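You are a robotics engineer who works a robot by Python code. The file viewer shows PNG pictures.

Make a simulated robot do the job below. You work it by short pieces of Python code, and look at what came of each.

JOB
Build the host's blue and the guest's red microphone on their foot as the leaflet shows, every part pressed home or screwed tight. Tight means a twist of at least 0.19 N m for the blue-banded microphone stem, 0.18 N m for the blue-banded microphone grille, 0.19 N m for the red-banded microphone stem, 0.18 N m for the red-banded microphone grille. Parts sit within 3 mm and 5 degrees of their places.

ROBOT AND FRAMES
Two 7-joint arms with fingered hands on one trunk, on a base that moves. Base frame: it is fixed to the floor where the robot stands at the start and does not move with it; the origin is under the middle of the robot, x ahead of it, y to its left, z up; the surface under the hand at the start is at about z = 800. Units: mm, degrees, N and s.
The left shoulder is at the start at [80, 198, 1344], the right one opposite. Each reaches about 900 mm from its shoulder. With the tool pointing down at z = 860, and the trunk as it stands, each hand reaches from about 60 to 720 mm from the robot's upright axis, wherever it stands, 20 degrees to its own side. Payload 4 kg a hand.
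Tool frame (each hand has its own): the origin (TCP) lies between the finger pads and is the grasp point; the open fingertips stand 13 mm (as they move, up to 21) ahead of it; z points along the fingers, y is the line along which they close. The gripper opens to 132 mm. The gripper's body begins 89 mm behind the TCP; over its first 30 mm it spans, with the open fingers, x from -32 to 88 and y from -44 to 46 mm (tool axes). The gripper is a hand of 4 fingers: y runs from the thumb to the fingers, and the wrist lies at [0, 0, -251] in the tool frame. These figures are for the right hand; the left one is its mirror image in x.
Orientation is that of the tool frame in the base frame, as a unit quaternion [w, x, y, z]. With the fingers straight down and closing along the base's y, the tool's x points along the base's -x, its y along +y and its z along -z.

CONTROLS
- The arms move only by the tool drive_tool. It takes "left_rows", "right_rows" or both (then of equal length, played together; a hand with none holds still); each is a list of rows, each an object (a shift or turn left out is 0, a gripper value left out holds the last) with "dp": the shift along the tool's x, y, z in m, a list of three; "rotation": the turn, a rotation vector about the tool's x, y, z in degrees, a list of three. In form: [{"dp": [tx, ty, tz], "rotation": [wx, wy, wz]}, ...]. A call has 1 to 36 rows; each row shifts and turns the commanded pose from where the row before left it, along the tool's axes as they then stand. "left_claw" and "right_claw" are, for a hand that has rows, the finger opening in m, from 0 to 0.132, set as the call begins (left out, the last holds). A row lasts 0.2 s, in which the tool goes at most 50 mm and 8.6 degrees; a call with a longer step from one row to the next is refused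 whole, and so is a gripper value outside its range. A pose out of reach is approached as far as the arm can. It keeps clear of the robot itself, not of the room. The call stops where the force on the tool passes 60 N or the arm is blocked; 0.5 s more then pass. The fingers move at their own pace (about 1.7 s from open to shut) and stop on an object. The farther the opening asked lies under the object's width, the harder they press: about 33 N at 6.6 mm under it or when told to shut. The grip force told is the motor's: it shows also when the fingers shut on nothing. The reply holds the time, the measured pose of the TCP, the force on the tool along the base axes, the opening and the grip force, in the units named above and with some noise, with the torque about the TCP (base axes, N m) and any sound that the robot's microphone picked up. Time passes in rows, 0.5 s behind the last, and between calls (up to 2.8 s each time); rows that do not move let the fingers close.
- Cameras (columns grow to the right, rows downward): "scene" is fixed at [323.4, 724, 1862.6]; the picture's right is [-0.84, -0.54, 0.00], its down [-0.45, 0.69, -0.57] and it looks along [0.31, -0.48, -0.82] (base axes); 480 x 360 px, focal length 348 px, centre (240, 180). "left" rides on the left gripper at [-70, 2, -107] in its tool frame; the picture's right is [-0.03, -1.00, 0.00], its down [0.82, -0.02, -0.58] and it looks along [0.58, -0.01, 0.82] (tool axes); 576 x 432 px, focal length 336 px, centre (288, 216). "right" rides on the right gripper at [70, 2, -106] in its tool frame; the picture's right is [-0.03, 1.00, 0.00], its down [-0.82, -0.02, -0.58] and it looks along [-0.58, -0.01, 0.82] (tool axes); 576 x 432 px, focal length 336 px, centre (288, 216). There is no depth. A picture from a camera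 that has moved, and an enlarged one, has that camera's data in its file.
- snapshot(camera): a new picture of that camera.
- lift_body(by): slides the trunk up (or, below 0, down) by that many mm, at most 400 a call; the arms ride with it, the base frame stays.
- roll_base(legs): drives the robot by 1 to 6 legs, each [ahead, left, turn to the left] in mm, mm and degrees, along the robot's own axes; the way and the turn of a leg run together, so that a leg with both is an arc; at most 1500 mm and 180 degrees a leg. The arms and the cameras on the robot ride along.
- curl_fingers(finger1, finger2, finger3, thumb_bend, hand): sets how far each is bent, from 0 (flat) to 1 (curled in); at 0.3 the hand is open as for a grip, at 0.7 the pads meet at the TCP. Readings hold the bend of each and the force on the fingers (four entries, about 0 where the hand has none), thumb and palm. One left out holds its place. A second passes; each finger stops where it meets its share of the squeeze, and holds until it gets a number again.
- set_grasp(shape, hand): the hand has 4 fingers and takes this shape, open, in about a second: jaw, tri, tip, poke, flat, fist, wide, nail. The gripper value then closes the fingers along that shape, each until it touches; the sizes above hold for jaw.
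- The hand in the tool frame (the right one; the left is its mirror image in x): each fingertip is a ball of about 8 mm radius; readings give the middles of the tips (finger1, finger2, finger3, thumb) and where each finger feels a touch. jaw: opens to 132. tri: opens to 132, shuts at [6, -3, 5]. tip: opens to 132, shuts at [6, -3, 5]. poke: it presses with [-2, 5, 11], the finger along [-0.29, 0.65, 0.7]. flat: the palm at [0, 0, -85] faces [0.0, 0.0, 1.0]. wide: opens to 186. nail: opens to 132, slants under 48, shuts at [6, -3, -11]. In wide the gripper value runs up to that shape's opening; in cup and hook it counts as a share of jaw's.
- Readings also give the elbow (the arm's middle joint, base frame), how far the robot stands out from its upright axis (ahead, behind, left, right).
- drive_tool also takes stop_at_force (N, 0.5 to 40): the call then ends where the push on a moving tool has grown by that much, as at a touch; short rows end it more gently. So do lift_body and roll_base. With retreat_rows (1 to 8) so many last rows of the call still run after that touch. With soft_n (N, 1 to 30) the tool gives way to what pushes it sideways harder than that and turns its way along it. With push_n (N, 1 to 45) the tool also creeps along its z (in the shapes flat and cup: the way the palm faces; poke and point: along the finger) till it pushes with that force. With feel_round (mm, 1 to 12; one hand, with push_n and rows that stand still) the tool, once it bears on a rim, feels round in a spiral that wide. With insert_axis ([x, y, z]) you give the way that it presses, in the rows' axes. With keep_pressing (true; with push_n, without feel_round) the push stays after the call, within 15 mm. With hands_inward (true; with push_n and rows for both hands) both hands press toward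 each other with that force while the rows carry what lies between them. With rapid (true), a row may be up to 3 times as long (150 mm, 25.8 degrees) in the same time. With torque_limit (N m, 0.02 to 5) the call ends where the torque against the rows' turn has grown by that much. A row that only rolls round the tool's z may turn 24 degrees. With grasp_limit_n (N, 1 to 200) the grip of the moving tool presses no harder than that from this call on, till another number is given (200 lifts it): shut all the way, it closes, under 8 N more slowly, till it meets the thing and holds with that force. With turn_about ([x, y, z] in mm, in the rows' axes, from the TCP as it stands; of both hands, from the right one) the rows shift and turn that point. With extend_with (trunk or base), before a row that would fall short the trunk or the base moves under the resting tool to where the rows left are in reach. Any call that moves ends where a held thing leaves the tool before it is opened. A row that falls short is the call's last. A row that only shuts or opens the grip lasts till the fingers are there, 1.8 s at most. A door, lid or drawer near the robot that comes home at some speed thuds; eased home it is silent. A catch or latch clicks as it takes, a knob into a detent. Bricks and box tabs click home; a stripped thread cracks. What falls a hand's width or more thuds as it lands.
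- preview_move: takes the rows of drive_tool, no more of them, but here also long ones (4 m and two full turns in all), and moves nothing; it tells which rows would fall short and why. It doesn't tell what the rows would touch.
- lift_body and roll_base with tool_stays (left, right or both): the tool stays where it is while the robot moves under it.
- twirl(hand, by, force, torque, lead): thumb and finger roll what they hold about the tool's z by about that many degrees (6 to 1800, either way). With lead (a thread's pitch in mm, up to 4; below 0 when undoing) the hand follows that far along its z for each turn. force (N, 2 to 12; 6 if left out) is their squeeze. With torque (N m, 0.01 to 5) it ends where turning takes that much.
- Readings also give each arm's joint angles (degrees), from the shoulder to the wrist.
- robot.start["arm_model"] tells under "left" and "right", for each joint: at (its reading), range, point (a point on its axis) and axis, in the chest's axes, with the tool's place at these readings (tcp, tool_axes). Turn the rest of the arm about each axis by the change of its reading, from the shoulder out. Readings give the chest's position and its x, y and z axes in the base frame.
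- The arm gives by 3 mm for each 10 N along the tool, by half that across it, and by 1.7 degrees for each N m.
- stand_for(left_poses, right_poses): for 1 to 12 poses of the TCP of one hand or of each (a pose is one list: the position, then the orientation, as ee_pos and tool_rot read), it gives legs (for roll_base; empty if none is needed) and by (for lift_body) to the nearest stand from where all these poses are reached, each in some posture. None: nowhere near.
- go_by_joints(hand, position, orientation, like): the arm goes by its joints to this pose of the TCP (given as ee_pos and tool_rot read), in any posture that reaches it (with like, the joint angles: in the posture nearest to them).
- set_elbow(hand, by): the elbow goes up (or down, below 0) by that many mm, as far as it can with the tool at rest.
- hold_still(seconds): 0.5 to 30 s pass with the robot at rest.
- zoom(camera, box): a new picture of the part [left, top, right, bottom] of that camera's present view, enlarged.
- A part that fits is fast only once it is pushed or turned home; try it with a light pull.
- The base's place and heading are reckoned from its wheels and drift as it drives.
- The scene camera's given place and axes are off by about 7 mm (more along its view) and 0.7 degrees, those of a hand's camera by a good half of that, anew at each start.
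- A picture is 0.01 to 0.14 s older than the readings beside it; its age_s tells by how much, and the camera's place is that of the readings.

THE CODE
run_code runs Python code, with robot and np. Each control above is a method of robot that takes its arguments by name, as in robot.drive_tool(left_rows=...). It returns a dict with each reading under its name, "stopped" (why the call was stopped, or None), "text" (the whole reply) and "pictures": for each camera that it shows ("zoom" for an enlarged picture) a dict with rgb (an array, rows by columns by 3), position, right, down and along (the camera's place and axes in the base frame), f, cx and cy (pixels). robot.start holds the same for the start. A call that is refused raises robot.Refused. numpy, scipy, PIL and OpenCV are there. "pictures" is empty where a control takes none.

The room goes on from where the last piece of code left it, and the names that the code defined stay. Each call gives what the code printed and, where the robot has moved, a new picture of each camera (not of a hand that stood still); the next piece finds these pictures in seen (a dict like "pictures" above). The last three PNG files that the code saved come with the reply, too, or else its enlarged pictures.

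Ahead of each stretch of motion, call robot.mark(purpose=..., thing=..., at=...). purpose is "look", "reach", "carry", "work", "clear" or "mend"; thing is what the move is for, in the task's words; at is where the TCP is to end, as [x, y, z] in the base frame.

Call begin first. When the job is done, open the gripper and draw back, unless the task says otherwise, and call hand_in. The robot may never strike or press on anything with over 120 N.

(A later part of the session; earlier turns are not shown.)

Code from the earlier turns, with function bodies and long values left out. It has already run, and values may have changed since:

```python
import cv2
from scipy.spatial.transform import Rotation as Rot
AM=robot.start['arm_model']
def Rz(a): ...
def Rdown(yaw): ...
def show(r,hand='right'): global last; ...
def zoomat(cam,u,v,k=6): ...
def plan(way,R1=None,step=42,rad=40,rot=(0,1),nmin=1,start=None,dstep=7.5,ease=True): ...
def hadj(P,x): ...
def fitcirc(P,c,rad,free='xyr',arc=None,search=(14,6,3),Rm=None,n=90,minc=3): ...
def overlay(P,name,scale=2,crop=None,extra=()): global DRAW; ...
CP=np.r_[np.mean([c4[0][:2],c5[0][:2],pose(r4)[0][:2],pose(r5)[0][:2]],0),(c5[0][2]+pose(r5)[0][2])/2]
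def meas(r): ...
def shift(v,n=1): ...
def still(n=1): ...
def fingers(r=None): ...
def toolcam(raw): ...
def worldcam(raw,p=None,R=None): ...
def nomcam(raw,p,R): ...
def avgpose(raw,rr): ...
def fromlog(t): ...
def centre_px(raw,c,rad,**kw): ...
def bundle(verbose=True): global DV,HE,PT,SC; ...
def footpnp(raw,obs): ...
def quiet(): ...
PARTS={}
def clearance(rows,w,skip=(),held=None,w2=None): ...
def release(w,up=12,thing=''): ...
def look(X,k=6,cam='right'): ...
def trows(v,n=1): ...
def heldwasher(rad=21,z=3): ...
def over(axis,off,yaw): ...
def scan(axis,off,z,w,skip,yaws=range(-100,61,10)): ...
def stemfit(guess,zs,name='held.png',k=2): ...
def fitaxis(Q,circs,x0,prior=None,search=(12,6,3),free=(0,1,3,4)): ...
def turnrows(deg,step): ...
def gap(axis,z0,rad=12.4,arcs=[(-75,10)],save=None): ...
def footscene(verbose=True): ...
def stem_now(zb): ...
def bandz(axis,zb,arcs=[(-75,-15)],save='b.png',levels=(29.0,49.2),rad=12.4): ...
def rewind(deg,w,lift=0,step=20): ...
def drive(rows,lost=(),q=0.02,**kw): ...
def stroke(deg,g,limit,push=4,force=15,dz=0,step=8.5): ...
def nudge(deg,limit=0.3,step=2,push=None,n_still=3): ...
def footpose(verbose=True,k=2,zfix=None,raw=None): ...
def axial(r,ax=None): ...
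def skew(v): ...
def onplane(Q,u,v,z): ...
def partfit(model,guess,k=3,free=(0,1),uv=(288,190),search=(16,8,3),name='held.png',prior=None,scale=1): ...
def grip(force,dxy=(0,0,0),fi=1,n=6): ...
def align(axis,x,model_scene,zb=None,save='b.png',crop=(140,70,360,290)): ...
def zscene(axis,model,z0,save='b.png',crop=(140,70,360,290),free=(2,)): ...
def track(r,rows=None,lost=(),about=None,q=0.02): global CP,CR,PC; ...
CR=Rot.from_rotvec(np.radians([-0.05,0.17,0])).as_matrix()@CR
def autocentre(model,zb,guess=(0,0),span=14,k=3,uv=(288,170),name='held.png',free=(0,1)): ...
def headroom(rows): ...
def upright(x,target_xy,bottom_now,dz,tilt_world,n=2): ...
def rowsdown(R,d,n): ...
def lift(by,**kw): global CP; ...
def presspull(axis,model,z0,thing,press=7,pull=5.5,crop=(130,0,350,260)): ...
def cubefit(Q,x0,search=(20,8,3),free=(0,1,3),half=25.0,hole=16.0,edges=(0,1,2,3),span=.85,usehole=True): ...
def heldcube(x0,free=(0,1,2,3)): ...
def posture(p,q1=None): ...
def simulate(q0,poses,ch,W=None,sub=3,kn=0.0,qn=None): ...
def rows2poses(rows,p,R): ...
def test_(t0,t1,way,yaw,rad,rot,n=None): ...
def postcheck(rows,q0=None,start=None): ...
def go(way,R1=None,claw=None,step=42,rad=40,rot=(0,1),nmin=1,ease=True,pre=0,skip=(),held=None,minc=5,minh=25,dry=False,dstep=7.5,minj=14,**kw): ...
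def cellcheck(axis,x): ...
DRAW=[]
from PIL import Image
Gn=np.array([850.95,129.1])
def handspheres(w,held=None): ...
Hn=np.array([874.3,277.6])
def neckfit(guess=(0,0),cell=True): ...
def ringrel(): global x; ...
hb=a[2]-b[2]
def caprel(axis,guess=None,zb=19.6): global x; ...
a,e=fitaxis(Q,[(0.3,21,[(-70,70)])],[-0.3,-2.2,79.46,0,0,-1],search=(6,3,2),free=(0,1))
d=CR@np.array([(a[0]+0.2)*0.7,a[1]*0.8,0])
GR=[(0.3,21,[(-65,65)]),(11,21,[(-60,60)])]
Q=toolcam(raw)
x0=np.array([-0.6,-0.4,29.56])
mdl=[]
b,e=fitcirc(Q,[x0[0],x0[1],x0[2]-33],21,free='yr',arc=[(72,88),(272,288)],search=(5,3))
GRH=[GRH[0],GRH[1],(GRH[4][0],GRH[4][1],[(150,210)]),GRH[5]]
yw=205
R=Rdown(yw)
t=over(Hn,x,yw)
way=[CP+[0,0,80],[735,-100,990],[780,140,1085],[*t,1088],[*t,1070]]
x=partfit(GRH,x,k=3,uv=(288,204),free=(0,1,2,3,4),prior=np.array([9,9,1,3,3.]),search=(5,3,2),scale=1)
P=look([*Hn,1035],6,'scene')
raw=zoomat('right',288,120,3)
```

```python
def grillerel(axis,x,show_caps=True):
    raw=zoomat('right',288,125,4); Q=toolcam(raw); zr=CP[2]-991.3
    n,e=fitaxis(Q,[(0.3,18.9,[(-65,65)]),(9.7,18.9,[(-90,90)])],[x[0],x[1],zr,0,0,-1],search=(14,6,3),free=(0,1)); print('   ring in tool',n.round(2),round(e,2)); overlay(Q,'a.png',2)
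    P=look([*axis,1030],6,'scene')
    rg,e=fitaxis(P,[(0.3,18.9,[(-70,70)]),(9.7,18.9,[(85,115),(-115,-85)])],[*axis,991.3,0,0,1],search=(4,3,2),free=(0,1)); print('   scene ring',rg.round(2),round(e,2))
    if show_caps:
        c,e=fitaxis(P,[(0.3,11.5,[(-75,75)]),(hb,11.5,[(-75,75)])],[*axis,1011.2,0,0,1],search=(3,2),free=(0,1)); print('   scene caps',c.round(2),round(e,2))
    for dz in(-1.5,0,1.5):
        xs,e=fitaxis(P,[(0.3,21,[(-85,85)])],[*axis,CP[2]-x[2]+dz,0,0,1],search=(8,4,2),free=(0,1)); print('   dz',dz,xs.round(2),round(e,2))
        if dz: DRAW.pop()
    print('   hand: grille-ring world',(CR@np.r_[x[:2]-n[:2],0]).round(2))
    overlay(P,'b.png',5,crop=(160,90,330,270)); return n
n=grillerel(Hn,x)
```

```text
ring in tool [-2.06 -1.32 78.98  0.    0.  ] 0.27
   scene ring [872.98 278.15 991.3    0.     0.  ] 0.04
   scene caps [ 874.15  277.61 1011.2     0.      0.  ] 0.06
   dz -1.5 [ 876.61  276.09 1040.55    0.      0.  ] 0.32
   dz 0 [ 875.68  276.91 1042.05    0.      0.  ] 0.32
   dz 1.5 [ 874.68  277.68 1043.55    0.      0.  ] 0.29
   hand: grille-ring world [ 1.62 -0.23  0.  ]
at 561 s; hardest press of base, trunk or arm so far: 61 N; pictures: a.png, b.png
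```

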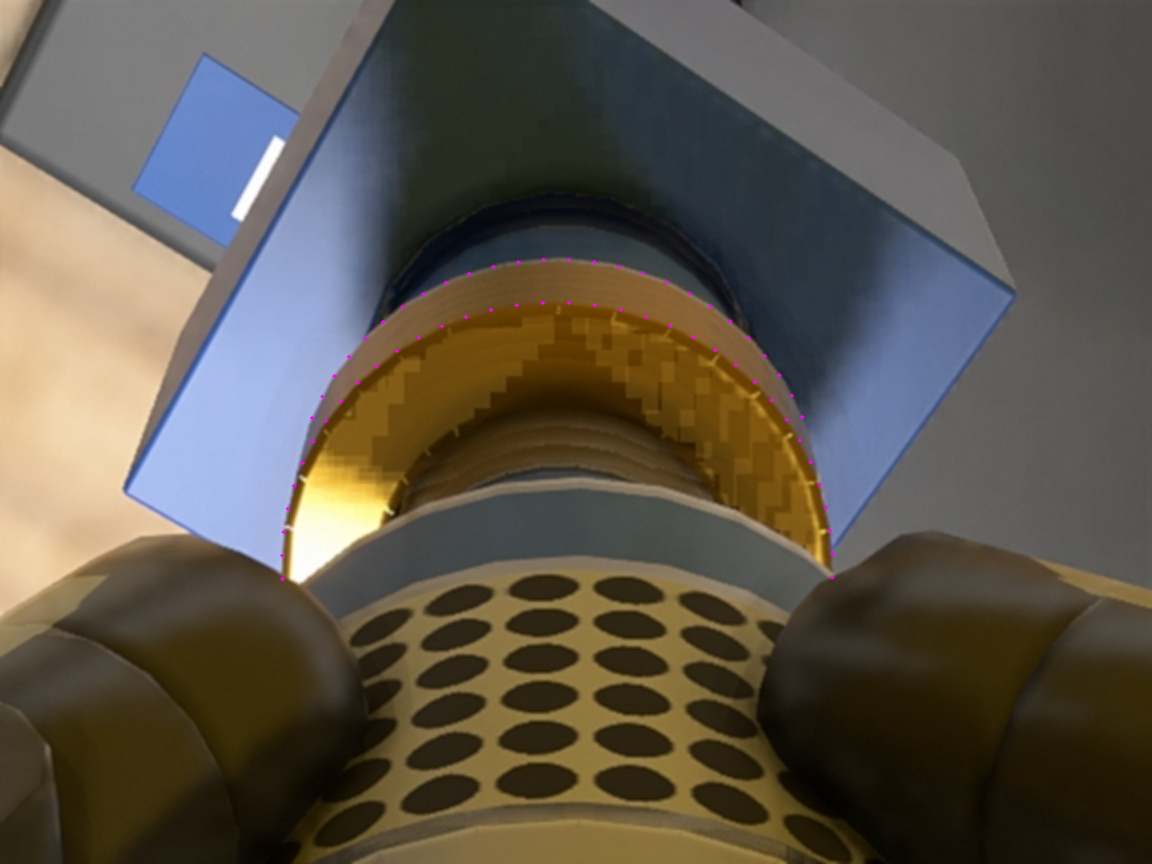

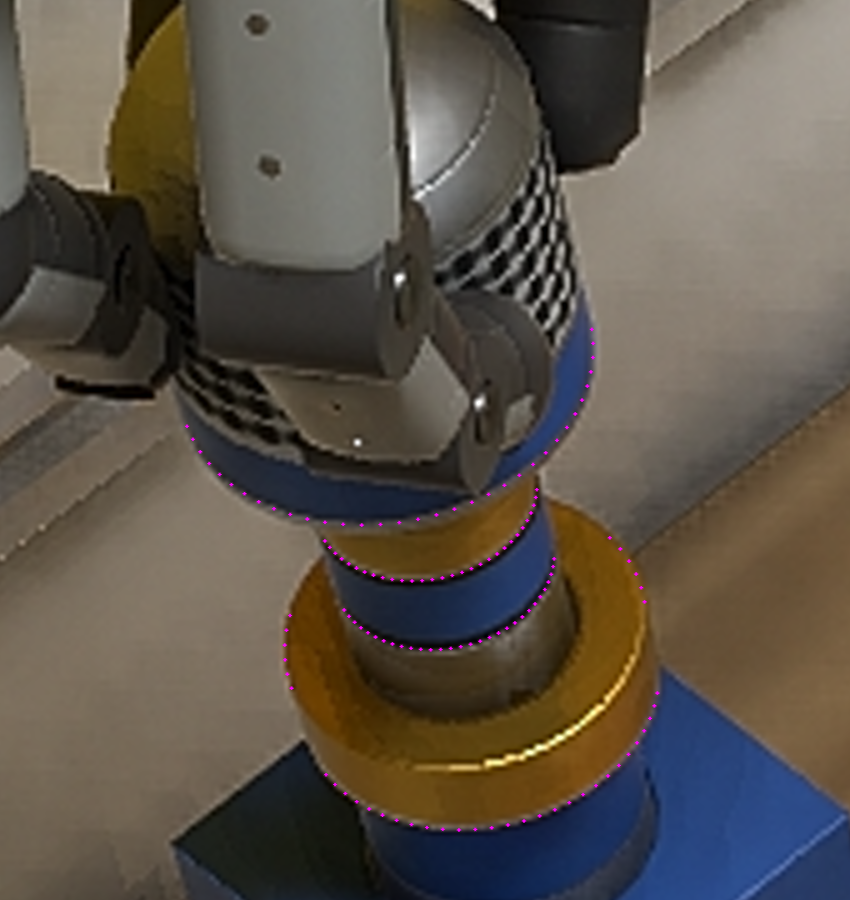

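```python
r=drive(shift([-0.3,-0.15,-4],1)+shift([0,0,-8],4)+shift([0,0,-16],4)+shift([0,0,-14],9),lost='z',stop_at_force=3.0)
fingers()
x=partfit(GRH,x,k=3,uv=(288,204),free=(0,1,2,3,4),prior=np.array([9,9,1,3,3.]),search=(5,3,2),scale=1)
GS=[(0.3,21,[(-85,85)])]
print(zscene(Hn,GS,CP[2]-x[2]+1,crop=(160,90,330,270)))
```

```text
t 565.0 stop: stopped in row 16 (right hand): the force on the tool changed by as much as was asked; the commanded pose now lies on the row's line, as far along as the tool got | pos [875.6, 277.0, 1032.8] q [-0.001, 0.977, 0.214, 0.001] F [-1.5, 0.7, -1.2] T [0.04, 0.0, 0.0] w 21.7 g 12.2
   cmd [ 875.1  276.6 1032.8] yaw -155.0 tilt [0.01 0.02] innov [0.6 0.4 4.5] [ 0.12 -0.08 -0.27]
   tips [[18.0, 16.2, 5.6], [-17.8, 17.8, 4.4], [-18.1, -20.0, 4.4], [19.1, -16.8, 3.2]] ff [13.3, 13.3, 14.8, 0.0, 14.7, 0.0] touch [[13.9, 13.0, 5.0], [-14.9, 14.3, 3.9], [-14.9, -15.3, 3.9], [15.9, -13.5, 3.9]]
   part in tool [-0.81 -0.48 28.33  0.7   0.06] 0.09
(array([ 874.3 ,  277.6 , 1005.22,    0.  ,    0.  ]), 0.13)
at 565 s; hardest press of base, trunk or arm so far: 61 N; pictures: scene, right, held.png, b.png
```

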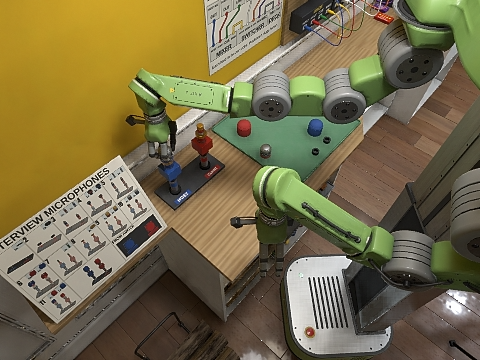

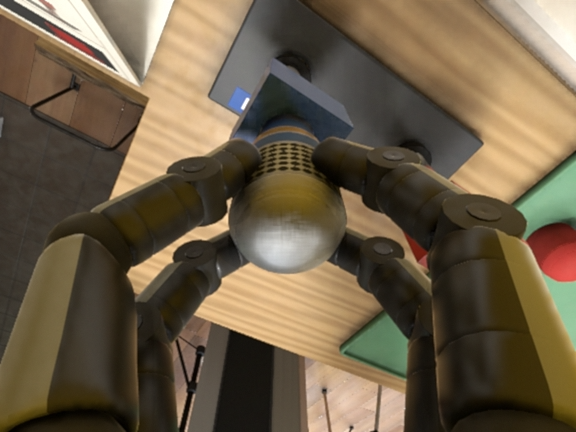

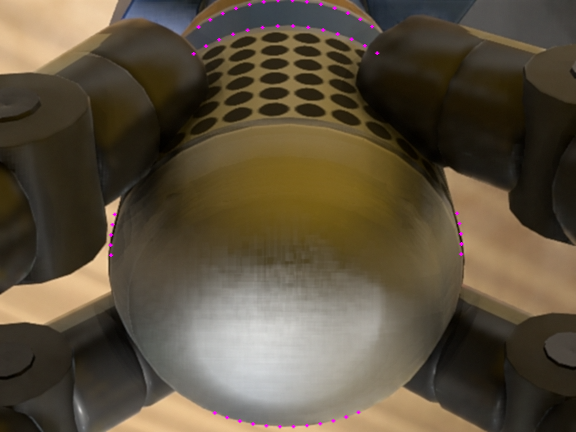

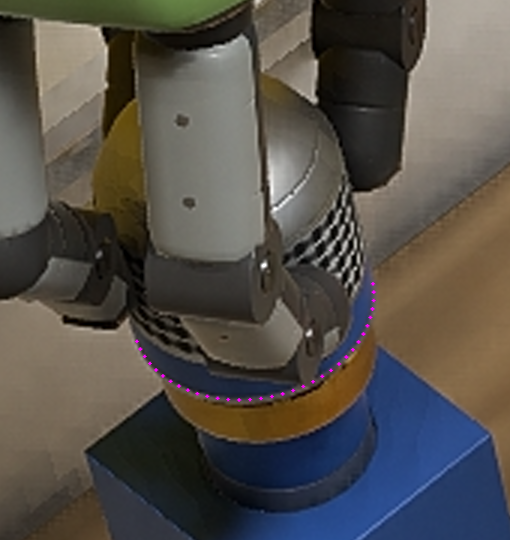

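```python
AX=np.array([-0.65,-0.45,0.])
robot.mark(purpose='work',thing='blue-banded grille',at=(CP-[0,0,4]).round(1).tolist())
def gstroke(deg,limit=0.13,push=4,step=8.5):
    n=int(np.ceil(deg/step)); rows=[{'rotation':[0,0,deg/n]}]*n
    pv=robot.preview_move(right_rows=rows)['text']
    if 'every row is in reach' not in pv: raise RuntimeError(pv)
    r=drive(rows,lost='z',turn_about=AX.tolist(),push_n=push,torque_limit=limit,q=0.3)
    fingers(); print('   axial',round(axial(r),3),'joints',r['right_joint angles']); return r
def cubeyaw(axis,save=None):
    P=look([*axis,965],6,'scene'); c=cubefit(P,[*axis,966,-8.9,0,0],search=(6,3,2),free=(0,1,3),usehole=False)
    if save: overlay(P,save,3,crop=(120,50,360,300))
    return c
c0=cubeyaw(Hn)
r=gstroke(290)
print(zscene(Hn,GS,1004,crop=(160,90,330,270))); c1=cubeyaw(Hn,'a.png')
```

```text
cube [873.27 278.84 966.    -8.7    0.     0.  ] 0.4
t 572.5 stop: None | pos [874.7, 277.8, 1032.1] q [-0.002, 0.679, 0.734, -0.002] F [-3.4, 0.1, 4.7] T [0.07, 0.0, -0.03] w 21.7 g 14.3
   cmd [ 874.7  277.5 1029.3] yaw -85.0 tilt [0.01 0.02] innov [ 0.9  0.3 -3.5] [-0.04  0.33 -0.51]
   tips [[18.0, 16.2, 5.6], [-17.8, 17.8, 4.4], [-18.3, -17.7, 3.8], [19.1, -16.8, 3.2]] ff [15.4, 15.3, 17.7, 0.0, 17.9, 0.0] touch [[14.9, 12.4, 4.8], [-14.8, 14.4, 4.8], [-14.5, -15.1, 4.3], [15.4, -12.8, 3.5]]
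   axial -0.028 joints [6.4, 50.9, 2.4, 52.1, 130.6, 133.7, 155.2]
(array([ 874.3 ,  277.6 , 1004.63,    0.  ,    0.  ]), 0.01)
   cube [873.24 278.89 966.    -9.15   0.     0.  ] 0.38
at 572 s; hardest press of base, trunk or arm so far: 61 N; pictures: scene, right, b.png, a.png
```

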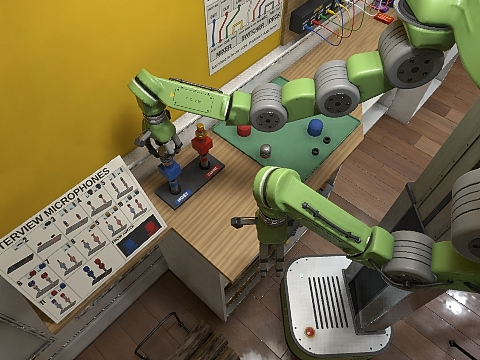

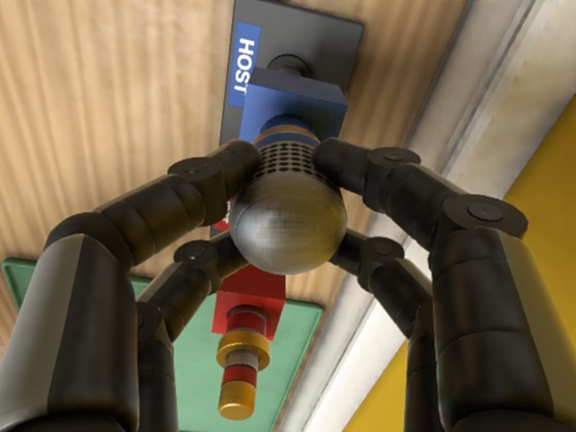

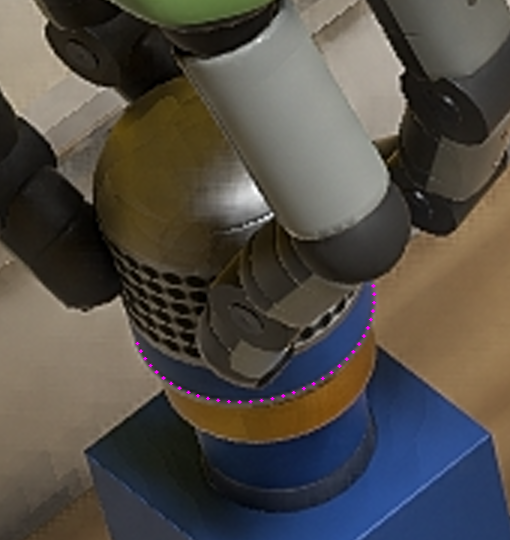

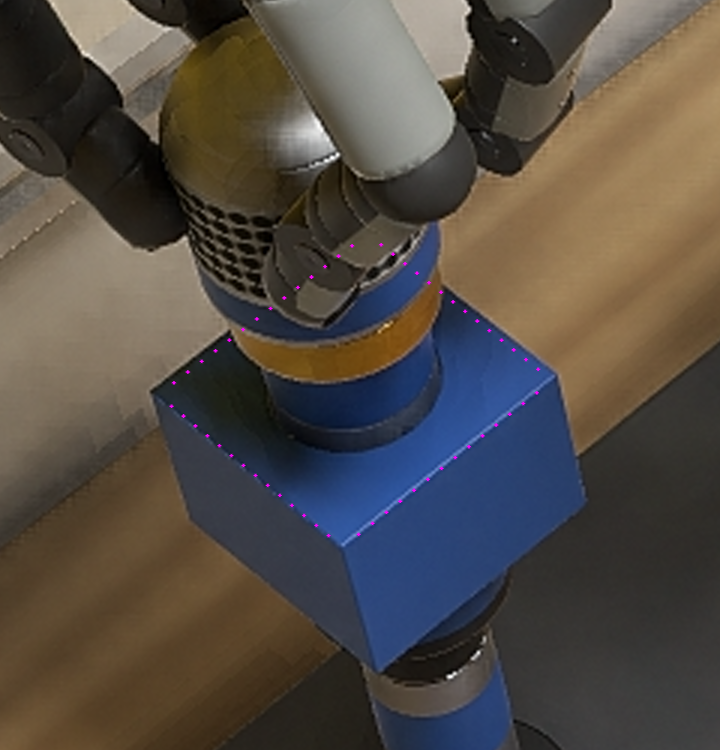

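```python
r=rewind(300,40,lift=2.5,step=22)
x=partfit(GRH,[-0.6,-0.4,CP[2]-1004.5],k=3,uv=(288,204),free=(0,1,2),search=(14,6,3,2),scale=1)
print(r['right_joint angles'])
```

```text
t 573.4 stop: None | pos [874.1, 276.7, 1033.3] q [-0.002, 0.679, 0.734, -0.003] F [-0.1, 0.3, -0.5] T [0.0, -0.03, 0.03] w 30.9 g 0.0
   cmd [ 874.7  277.5 1032.7] yaw -85.0 tilt [0.   0.02] innov [-0.6 -0.8  1.5] [-0.12  0.41 -0.51]
t 577.8 stop: None | pos [874.4, 276.9, 1034.2] q [-0.001, 0.954, 0.299, -0.001] F [-0.4, 0.4, 0.2] T [0.0, 0.02, -0.02] w 41.3 g 0.0
   cmd [ 875.   276.8 1033.9] yaw -145.0 tilt [-0.01  0.02] innov [-0.7  0.1  1.6] [ 0.05  0.15 -0.16]
   part in tool [-1.61 -1.27 31.07  0.    0.  ] 0.57
[6.4, 40.7, 35.4, 21.5, 138.9, 120.5, -136.9]
at 578 s; hardest press of base, trunk or arm so far: 61 N; pictures: scene, right, held.png
```

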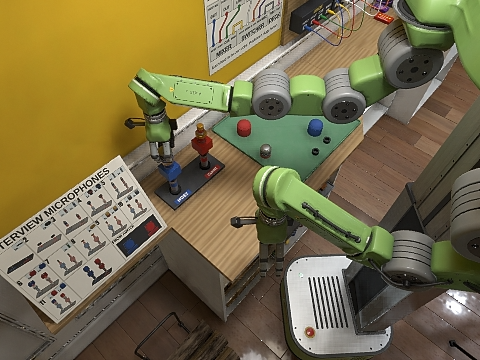

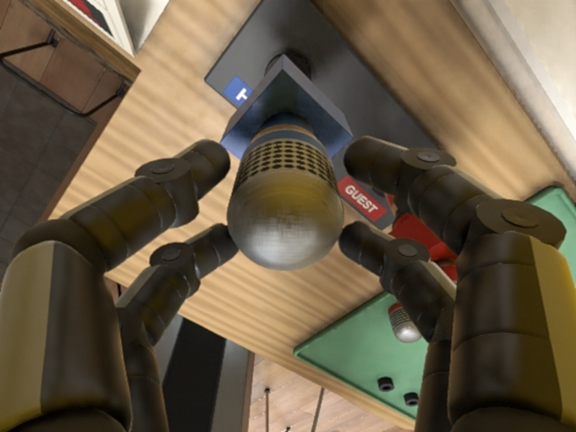

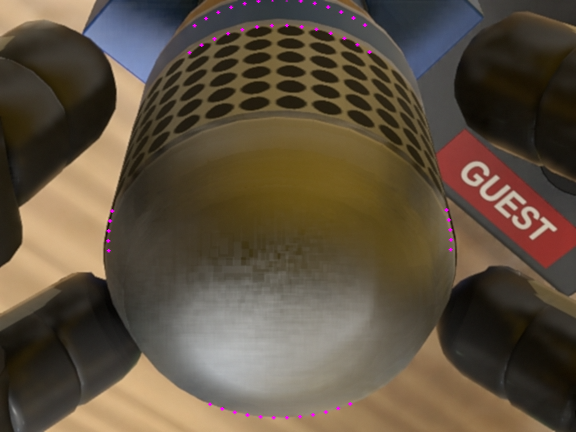

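```python
x=partfit(GRH,[-0.6,-1.2,CP[2]-1004.3],k=2,uv=(288,200),free=(0,1,2),search=(3,2),scale=1)
r=grip(14,[np.clip((x[0]-AX[0])*0.7,-1,1),(x[1]-AX[1])*0.7,1.0],n=4)
r=gstroke(300)
print(zscene(Hn,GS,1003.5,crop=(160,90,330,270)))
```

```text
part in tool [-0.39 -1.21 29.83  0.    0.  ] 0.19
t 579.2 stop: None | pos [874.9, 277.0, 1031.6] q [-0.001, 0.954, 0.299, -0.002] F [-0.1, 1.0, -1.1] T [0.04, -0.03, 0.02] w 22.5 g 9.7
   cmd [ 874.8  277.3 1032.7] yaw -145.0 tilt [-0.01  0.02] innov [ 0.1 -0.3 -1.3] [ 0.02  0.25 -0.16]
t 579.7 stop: None | pos [874.9, 277.0, 1031.6] q [-0.001, 0.954, 0.299, -0.001] F [-0.2, -0.2, 0.9] T [-0.01, 0.05, 0.01] w 22.5 g 9.7
   cmd [ 874.9  277.3 1032.6] yaw -145.0 tilt [-0.01  0.02] innov [ 0.1 -0.3 -1.1] [ 0.05  0.13 -0.16]
   tips [[18.1, 16.7, 5.1], [-17.8, 17.7, 5.2], [-17.8, -18.7, 5.3], [19.6, -17.6, 5.0]] ff [8.9, 6.9, 8.7, 0.0, 6.8, 0.0] touch [[14.0, 14.0, 4.9], [-15.2, 13.7, 4.5], [-13.9, -14.9, 5.6], [15.2, -13.9, 4.9]]
t 587.4 stop: None | pos [873.0, 277.8, 1030.1] q [0.0, 0.678, 0.735, 0.002] F [0.2, 0.5, 3.8] T [-0.03, -0.03, 0.05] w 23.2 g 14.1
   cmd [ 874.4  278.  1027.8] yaw -85.0 tilt [-0.01  0.03] innov [-1.5 -0.3 -4.8] [ 0.14 -0.17 -0.35]
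   tips [[18.0, 16.6, 4.2], [-18.4, 18.0, 3.3], [-18.4, -18.1, 3.9], [19.4, -16.8, 4.1]] ff [14.6, 12.5, 14.2, 0.1, 14.0, 0.0] touch [[15.0, 13.4, 3.0], [-14.9, 13.7, 3.9], [-14.5, -14.6, 4.4], [15.2, -12.9, 3.9]]
   axial 0.05 joints [6.3, 50.0, 2.9, 52.8, 130.6, 133.5, 155.2]
(array([ 874.3 ,  277.6 , 1003.57,    0.  ,    0.  ]), 0.22)
at 588 s; hardest press of base, trunk or arm so far: 61 N; pictures: scene, right, held.png, b.png
```

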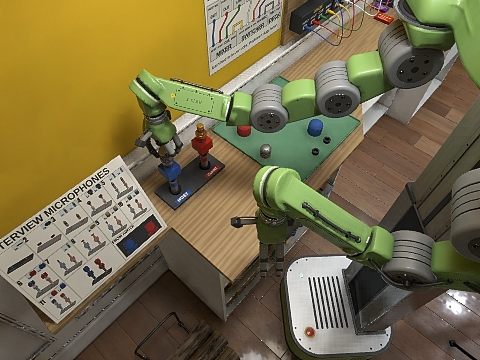

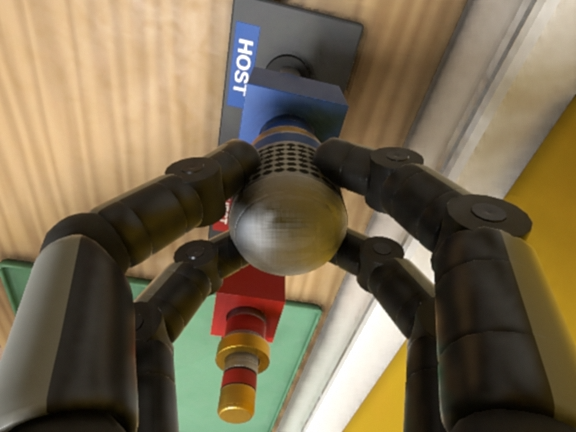

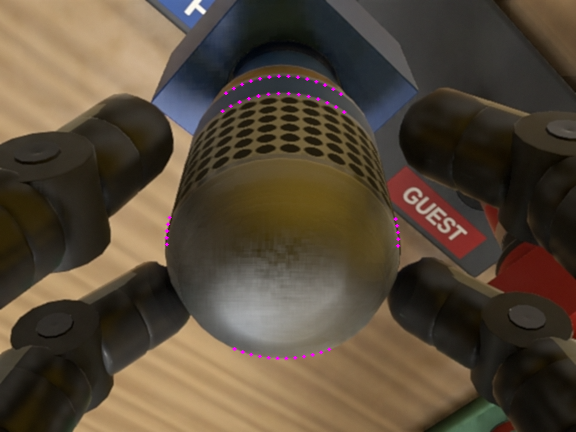

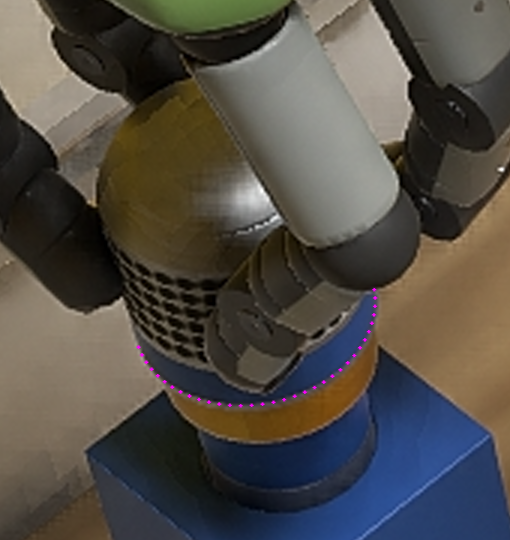

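```python
def regrip(axis,zb,deg=300,force=14,lift=2.0):
    global x
    r=rewind(deg,40,lift=lift,step=22)
    x=partfit(GRH,[-0.5,-0.6,CP[2]-zb],k=2,uv=(288,200),free=(0,1,2),search=(4,3,2),scale=1)
    r=drive(trows([np.clip((x[0]-AX[0])*0.7,-1,1),np.clip((x[1]-AX[1])*0.7,-1.2,1.2),np.clip(x[2]-28.5,-2,2)])+still(4),right_claw=0.0,grasp_limit_n=force); fingers()
    return r
regrip(Hn,1003.5)
r=gstroke(300)
print(zscene(Hn,GS,1002.4,crop=(160,90,330,270)))
```

```text
t 588.4 stop: None | pos [873.2, 277.5, 1030.0] q [0.0, 0.677, 0.736, 0.0] F [0.7, -0.6, -0.7] T [0.01, 0.0, -0.01] w 29.5 g 0.0
   cmd [ 874.4  278.  1029.9] yaw -85.0 tilt [-0.01  0.03] innov [-1.2 -0.5  0.2] [-0.03 -0.01 -0.18]
t 592.2 stop: None | pos [875.0, 276.6, 1030.7] q [0.002, 0.954, 0.301, -0.001] F [-0.3, 0.4, 0.2] T [0.01, 0.0, 0.01] w 39.7 g 0.1
   cmd [ 874.8  277.2 1030.5] yaw -145.0 tilt [-0.01  0.01] innov [ 0.2 -0.7  0.8] [-0.28  0.03  0.06]
   part in tool [ 0.12 -1.13 26.88  0.    0.  ] 0.16
t 593.6 stop: None | pos [874.9, 278.0, 1029.9] q [0.002, 0.954, 0.301, -0.001] F [-0.7, 0.7, 1.1] T [0.02, -0.02, 0.05] w 21.4 g 10.2
   cmd [ 875.   277.9 1031.9] yaw -145.0 tilt [-0.01  0.01] innov [-0.1  0.1 -2.2] [-0.26  0.03  0.06]
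   tips [[18.0, 18.4, 3.6], [-18.3, 19.3, 4.4], [-17.9, -19.1, 4.6], [19.0, -16.4, 4.5]] ff [7.1, 8.9, 7.0, 0.1, 9.4, 0.0] touch [[13.9, 14.4, 4.2], [-14.8, 15.6, 5.3], [-14.6, -14.5, 4.5], [15.1, -12.8, 5.8]]
t 601.3 stop: None | pos [874.0, 277.7, 1030.0] q [-0.001, 0.676, 0.737, 0.0] F [-2.5, -1.4, 3.8] T [-0.01, 0.04, 0.04] w 20.8 g 14.0
   cmd [ 874.6  278.6 1027.7] yaw -85.0 tilt [-0.01  0.01] innov [ 0.  -0.5 -4.2] [ 0.07  0.07 -0.02]
   tips [[17.7, 17.2, 3.8], [-18.2, 18.3, 4.6], [-17.5, -18.0, 4.4], [19.0, -16.4, 4.5]] ff [12.5, 15.4, 14.9, 0.0, 17.6, 0.1] touch [[13.6, 12.6, 4.1], [-14.3, 14.9, 4.1], [-14.7, -15.0, 4.6], [15.3, -13.6, 4.8]]
   axial 0.041 joints [6.3, 50.8, 2.4, 51.8, 131.1, 133.0, 155.4]
(array([ 874.3 ,  277.6 , 1002.72,    0.  ,    0.  ]), 0.0)
at 601 s; hardest press of base, trunk or arm so far: 61 N; pictures: scene, held.png, b.png
```

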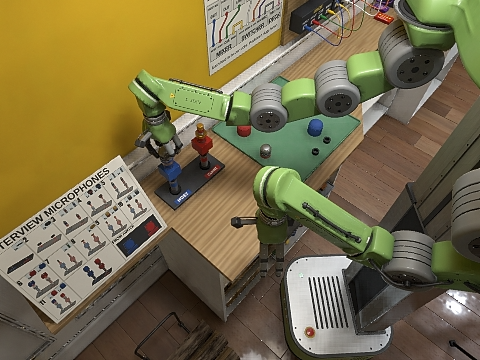

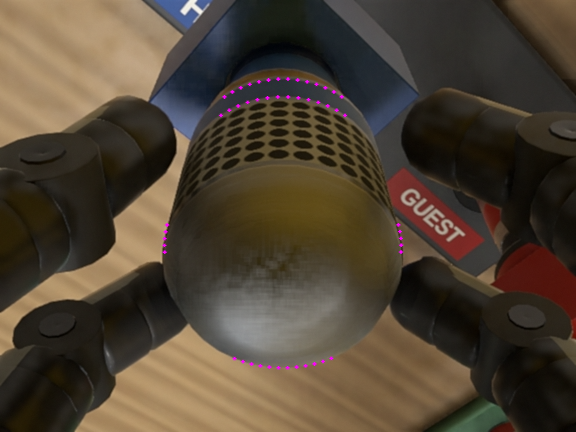

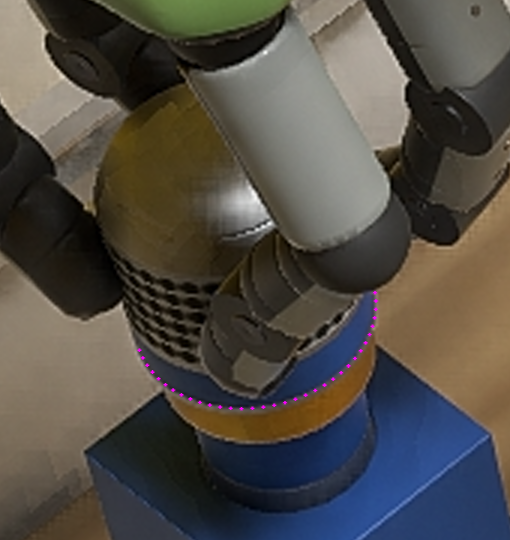

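```python
regrip(Hn,1002.7,lift=2.5)
r=gstroke(300)
print(zscene(Hn,GS,1001.8,crop=(160,90,330,270))); cubeyaw(Hn)
```

```text
t 602.2 stop: None | pos [875.4, 277.3, 1030.2] q [-0.001, 0.676, 0.737, -0.001] F [-0.5, -0.4, -0.1] T [0.02, 0.02, 0.0] w 31.6 g 0.0
   cmd [ 874.6  278.5 1030.2] yaw -85.0 tilt [-0.01  0.01] innov [ 0.8 -1.3 -0. ] [-0.01  0.15 -0.02]
t 606.0 stop: None | pos [875.4, 276.9, 1030.1] q [0.0, 0.953, 0.302, 0.001] F [0.4, 0.3, -0.4] T [-0.01, 0.0, -0.01] w 41.0 g 0.0
   cmd [ 875.1  277.7 1030.1] yaw -145.0 tilt [-0.01  0.01] innov [ 0.4 -1.  -0.1] [ 0.03 -0.12  0.2 ]
   part in tool [-0.83  0.06 27.93  0.    0.  ] 0.23
t 608.4 stop: None | pos [875.0, 275.8, 1029.0] q [-0.001, 0.954, 0.301, -0.002] F [-2.0, 0.7, 0.2] T [-0.01, -0.03, 0.05] w 21.1 g 10.6
   cmd [ 875.2  277.3 1030.5] yaw -145.0 tilt [-0.01  0.01] innov [-0.2 -1.6 -1.7] [0.03 0.25 0.06]
   tips [[17.9, 17.3, 5.1], [-17.6, 19.0, 5.3], [-18.1, -18.3, 5.0], [18.5, -17.1, 5.2]] ff [8.5, 7.9, 9.7, 0.0, 7.3, 0.1] touch [[14.3, 12.7, 4.5], [-15.0, 13.1, 4.5], [-15.1, -15.0, 5.0], [13.7, -13.0, 5.3]]
t 614.7 stop: stopped in row 29 (right hand): the torque grew by the amount asked; the commanded pose is now the measured one | pos [874.2, 277.2, 1028.6] q [-0.001, 0.127, 0.992, -0.001] F [-2.8, -0.1, 0.4] T [0.02, -0.01, -0.07] w 22.2 g 14.3
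   cmd [ 874.9  277.2 1028.4] yaw -14.6 tilt [-0.13 -0.1 ] innov [ 0.1 -0.8 -2.1] [-1.000e-02  1.600e-01  7.044e+01]
   tips [[17.6, 16.4, 4.2], [-17.5, 17.4, 4.1], [-17.5, -17.7, 5.0], [19.4, -17.0, 4.9]] ff [15.0, 13.6, 15.3, 0.0, 13.6, 0.1] touch [[14.8, 12.5, 5.5], [-15.4, 13.8, 4.6], [-15.2, -15.5, 4.4], [14.5, -13.1, 4.1]]
   axial -0.068 joints [6.3, 47.9, 8.5, 47.9, 131.8, 131.7, 85.7]
(array([ 874.3 ,  277.6 , 1002.23,    0.  ,    0.  ]), 0.24)
   cube [873.18 278.94 966.    -9.84   0.     0.  ] 0.32
at 615 s; hardest press of base, trunk or arm so far: 61 N; pictures: scene, right, held.png, b.png
```

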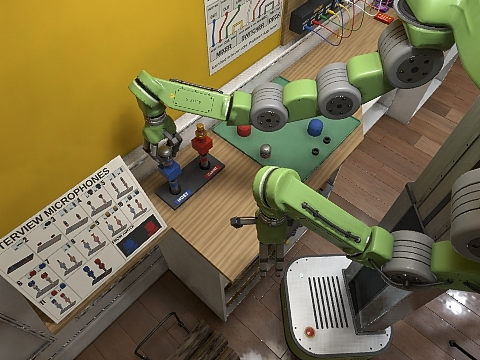

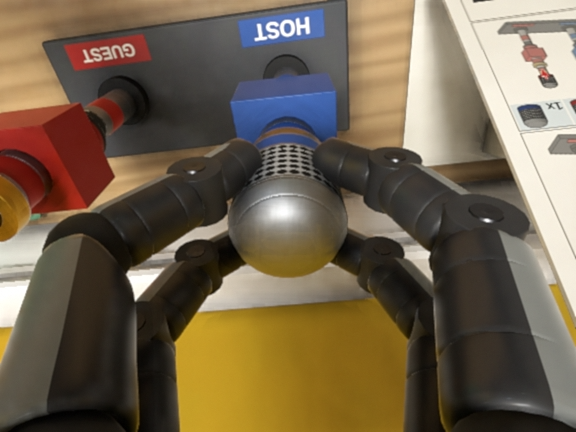

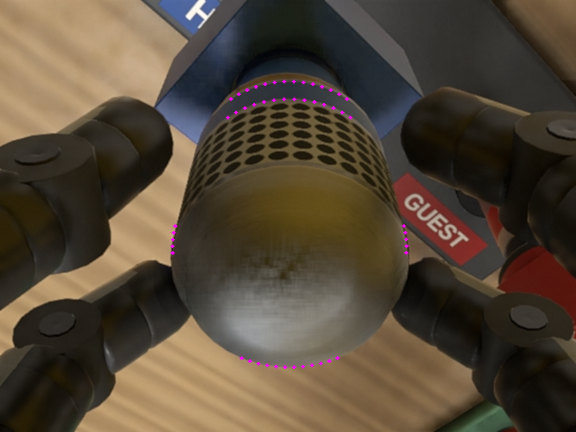

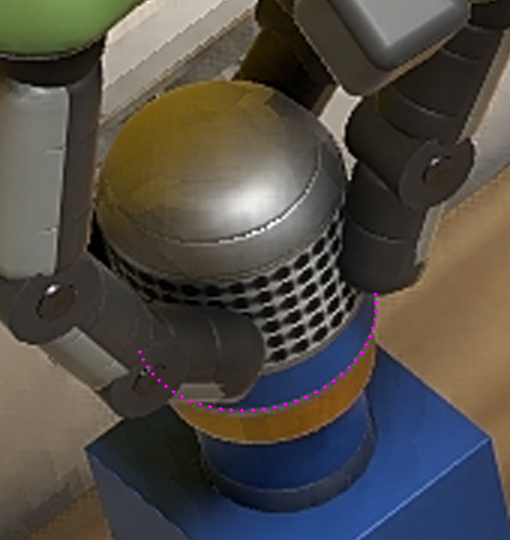

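```python
r=drive(shift([-0.4,0,0])+still(2),right_claw=0.0,grasp_limit_n=20); print(round(axial(r),3))
r=nudge(5,limit=0.33,step=1.7); fingers(); cubeyaw(Hn)
raw=zoomat('right',288,150,4); Image.fromarray(raw['rgb']).save('a.png'); A0=raw['rgb']
```

```text
t 615.8 stop: None | pos [874.1, 277.2, 1028.4] q [-0.001, 0.127, 0.992, -0.001] F [-2.7, -0.2, -0.6] T [0.03, 0.01, -0.06] w 22.1 g 20.4
   cmd [ 874.5  277.2 1028.4] yaw -14.6 tilt [-0.13 -0.1 ] innov [0.3 0.  0.4] [0. 0. 0.]
-0.058
t 617.9 stop: None | pos [874.1, 277.2, 1028.4] q [-0.002, 0.166, 0.986, -0.001] F [-1.7, -0.2, 0.8] T [0.05, -0.04, 0.08] w 22.2 g 20.1
   cmd [ 874.6  277.3 1028.4] yaw -19.6 tilt [-0.16 -0.11] innov [-0.1 -0.  -0.5] [-0.12  0.24  0.24]
   AXIAL 0.082
   tips [[17.4, 16.1, 3.5], [-17.7, 17.0, 4.1], [-17.5, -17.7, 5.0], [18.7, -16.1, 3.7]] ff [21.1, 20.1, 22.5, 0.0, 22.0, 0.0] touch [[15.3, 13.0, 4.5], [-14.8, 14.1, 4.1], [-15.8, -15.1, 4.7], [15.6, -13.2, 4.0]]
   cube [873.27 279.03 966.   -11.09   0.     0.  ] 0.31
at 618 s; hardest press of base, trunk or arm so far: 61 N; pictures: scene, right, a.png
```

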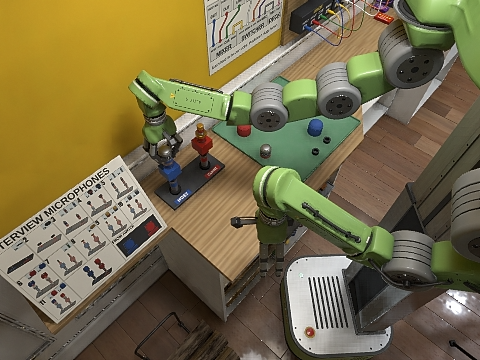

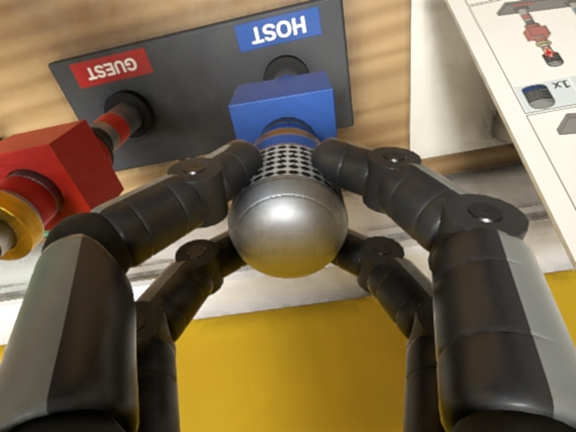

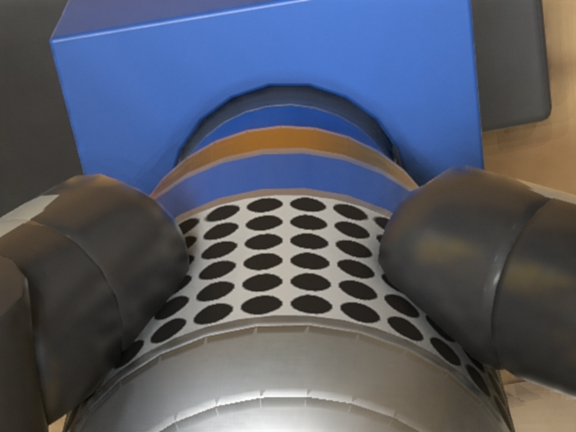

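```python
r=nudge(4,limit=0.33,step=1.4); fingers(); cubeyaw(Hn)
raw=zoomat('right',288,150,4); Image.fromarray(np.hstack([A0,raw['rgb']])).save('a.png'); A1=raw['rgb']
```

```text
t 619.6 stop: None | pos [874.0, 277.4, 1028.4] q [0.0, 0.203, 0.979, 0.001] F [-2.4, -2.3, 0.2] T [-0.04, 0.03, 0.05] w 22.2 g 19.8
   cmd [ 874.6  277.4 1028.3] yaw -23.5 tilt [-0.14 -0.09] innov [-0.   0.7 -0.1] [ 0.23 -0.18  0.13]
   AXIAL 0.052
   tips [[17.4, 16.1, 3.5], [-17.7, 17.0, 4.1], [-17.5, -17.7, 5.0], [18.7, -16.1, 3.7]] ff [20.8, 20.2, 23.3, 0.1, 22.2, 0.0] touch [[15.3, 13.1, 4.2], [-15.1, 13.6, 4.0], [-15.2, -15.1, 5.0], [15.2, -13.5, 4.1]]
   cube [873.22 279.09 966.   -12.43   0.     0.  ] 0.35
at 620 s; hardest press of base, trunk or arm so far: 61 N; pictures: scene, right, a.png
```

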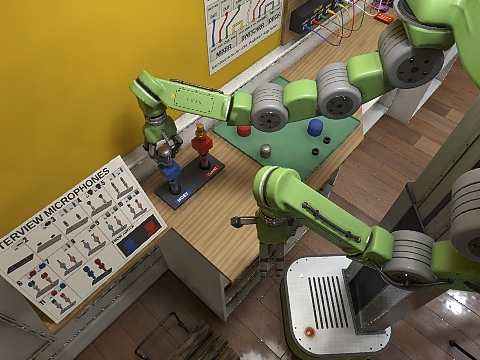

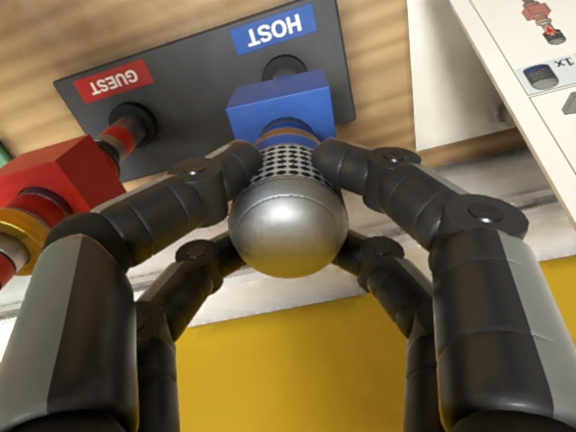

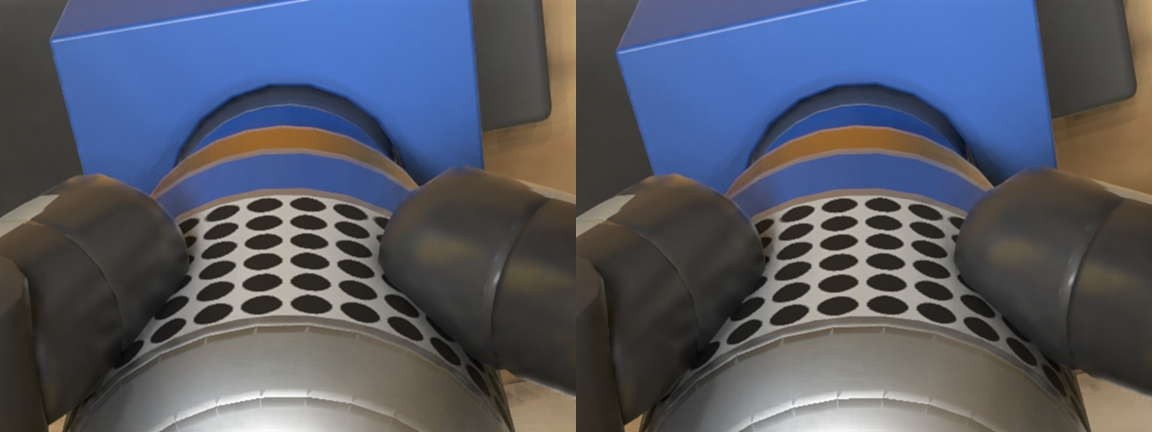

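```python
a=cv2.resize(A0[70:210,150:430],None,fx=4,fy=4,interpolation=cv2.INTER_CUBIC); b=cv2.resize(A1[70:210,150:430],None,fx=4,fy=4,interpolation=cv2.INTER_CUBIC)
Image.fromarray(np.vstack([a,b])).save('a.png')
d=np.abs(A0.astype(int)-A1.astype(int)).sum(2); Image.fromarray(cv2.resize(np.clip(d[70:210,150:430]*4,0,255).astype(np.uint8),None,fx=4,fy=4)).save('b.png')
s=[robot.snapshot(camera='right') for i in range(3)]; print([k for k in s[0].keys()]); print([q.get('right_wrist_torque') for q in s],[q.get('t') for q in s])
```

```text
['stopped', 'text', 'taken', 'pictures']
[None, None, None] [None, None, None]
at 620 s; hardest press of base, trunk or arm so far: 61 N; pictures: a.png, b.png
```

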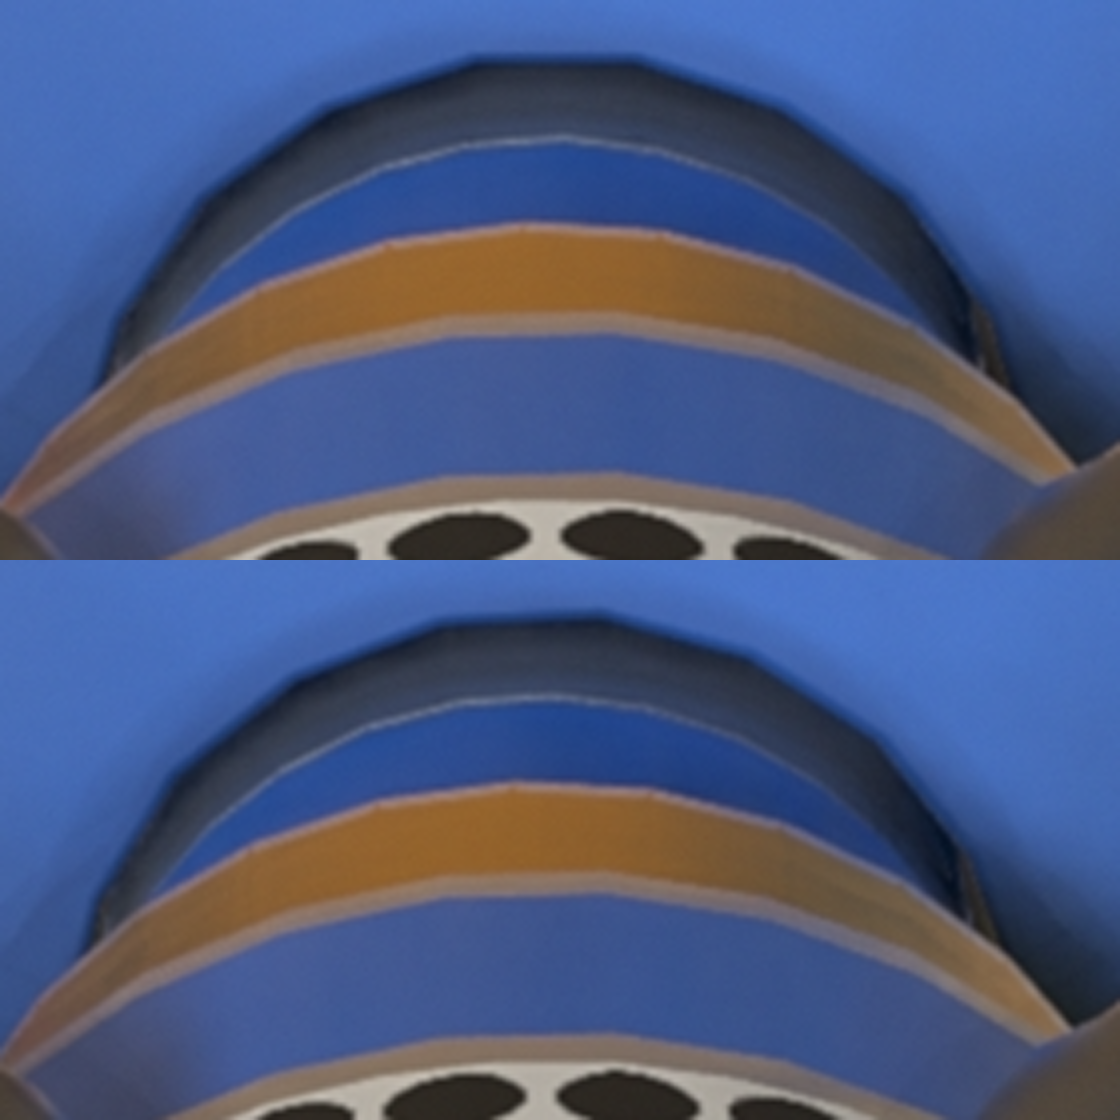

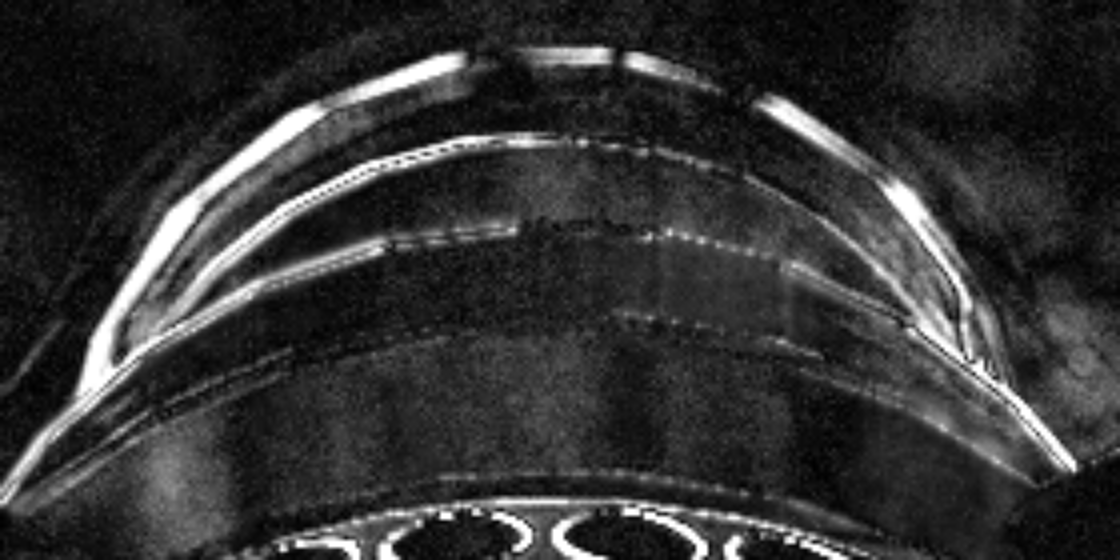

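```python
print(AM['left']['range'], last['left_joint angles'], last['chest position'])
def lpose(r=None):
    r=r or last; q=r['left_tool_rot']; return np.array(r['left_ee_pos']),Rot.from_quat([q[1],q[2],q[3],q[0]]).as_matrix()
def Rside(s,yaw=-8.9): return Rz(yaw)@Rot.from_euler('y',-(90-s),degrees=True).as_matrix()@np.diag([-1,1,-1.])
def lhold(axis,s,z=979,back=0,yaw=-8.9):
    R=Rside(s,yaw); return np.r_[axis[:2],z]-R@np.array([-18,0,4.5+back]),R
def quat(R): q=Rot.from_matrix(R).as_quat(); return [q[3],q[0],q[1],q[2]]
print(Rside(0).round(2))
pl,Rl=lpose()
for s in(0,10,20):
  for ax_ in(Hn,Gn):
    p,R=lhold(ax_,s); p1,_=lhold(ax_,s,back=90)
    rows=plan([p1,p],R,start=(pl,Rl),rot=(0,0.7))
    print(s,p.round(0),len(rows),robot.preview_move(left_rows=rows)['text'])
    print('   ',robot.stand_for(left_poses=[[*p,*quat(R)]])['text'])
```

```text
[[-107.0, 107.0], [-66.0, 124.0], [-26.0, 95.0], [2.0, 147.0], [-164.0, 164.0], [-164.0, 164.0], [-172.0, 172.0]] [-23.3, -40.4, 89.2, 69.2, 106.2, 163.4, -140.5] [182.2, 103.6, 1415.8]
[[-0.    0.15  0.99]
 [ 0.    0.99 -0.15]
 [-1.    0.   -0.  ]]
0 [870. 278. 961.] 21 left hand would fall short: row 10, 11, 12, 13, 14, 16 (row 10: joint 5 at its end (1 is at the shoulder); short by 22.0 mm and 7.0 degrees; the last pose is in reach with the trunk moved by -150.0 mm; with extend_with the robot looks for a place from which the rows are in reach)
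left fingertips at the last pose, as now bent (base frame): [[885.0, 351.0, 979.0], [885.0, 351.0, 943.0], [862.0, 204.0, 943.0], [862.0, 204.0, 979.0]]
    legs: [[75.0, 0.0, 0.0]]
by: -200.0
0 [847. 130. 961.] 21 left hand would fall short: row 20, 21 (row 20: the arm is stretched; short by 18.0 mm and 0.0 degrees; the last pose is in reach with the trunk moved by -50.0 mm; with extend_with the robot looks for a place from which the rows are in reach)
left fingertips at the last pose, as now bent (base frame): [[862.0, 202.0, 979.0], [862.0, 202.0, 943.0], [839.0, 56.0, 943.0], [839.0, 56.0, 979.0]]
    legs: []
by: -400.0
10 [867. 279. 962.] 20 left hand would fall short: row 10, 11, 12, 13, 14, 16, 18 (row 10: joint 5 at its end (1 is at the shoulder); short by 18.0 mm and 5.0 degrees; another posture of the arm reaches the last pose; with extend_with the robot looks for a place from which the rows are in reach)
left fingertips at the last pose, as now bent (base frame): [[885.0, 351.0, 979.0], [879.0, 352.0, 944.0], [856.0, 206.0, 944.0], [862.0, 205.0, 979.0]]
    legs: []
by: -400.0
10 [843. 130. 962.] 20 every row is in reach
left fingertips at the last pose, as now bent (base frame): [[862.0, 202.0, 979.0], [856.0, 203.0, 944.0], [833.0, 57.0, 943.0], [839.0, 56.0, 979.0]]
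    legs: []
by: -400.0
20 [864. 279. 964.] 18 left hand would fall short: row 10, 11, 12, 14, 16, 18 (row 10: joint 5 at its end (1 is at the shoulder); short by 24.0 mm and 6.0 degrees; another posture of the arm reaches the last pose; with extend_with the robot looks for a place from which the rows are in reach)
left fingertips at the last pose, as now bent (base frame): [[885.0, 351.0, 979.0], [873.0, 353.0, 945.0], [850.0, 206.0, 945.0], [862.0, 204.0, 979.0]]
    legs: [[75.0, 0.0, 0.0]]
by: -100.0
20 [841. 131. 964.] 18 every row is in reach
left fingertips at the last pose, as now bent (base frame): [[862.0, 202.0, 979.0], [850.0, 204.0, 945.0], [827.0, 58.0, 945.0], [839.0, 56.0, 979.0]]
    legs: [[0.0, 0.0, -15.0]]
by: -100.0
at 620 s; hardest press of base, trunk or arm so far: 61 N; pictures: scene
```

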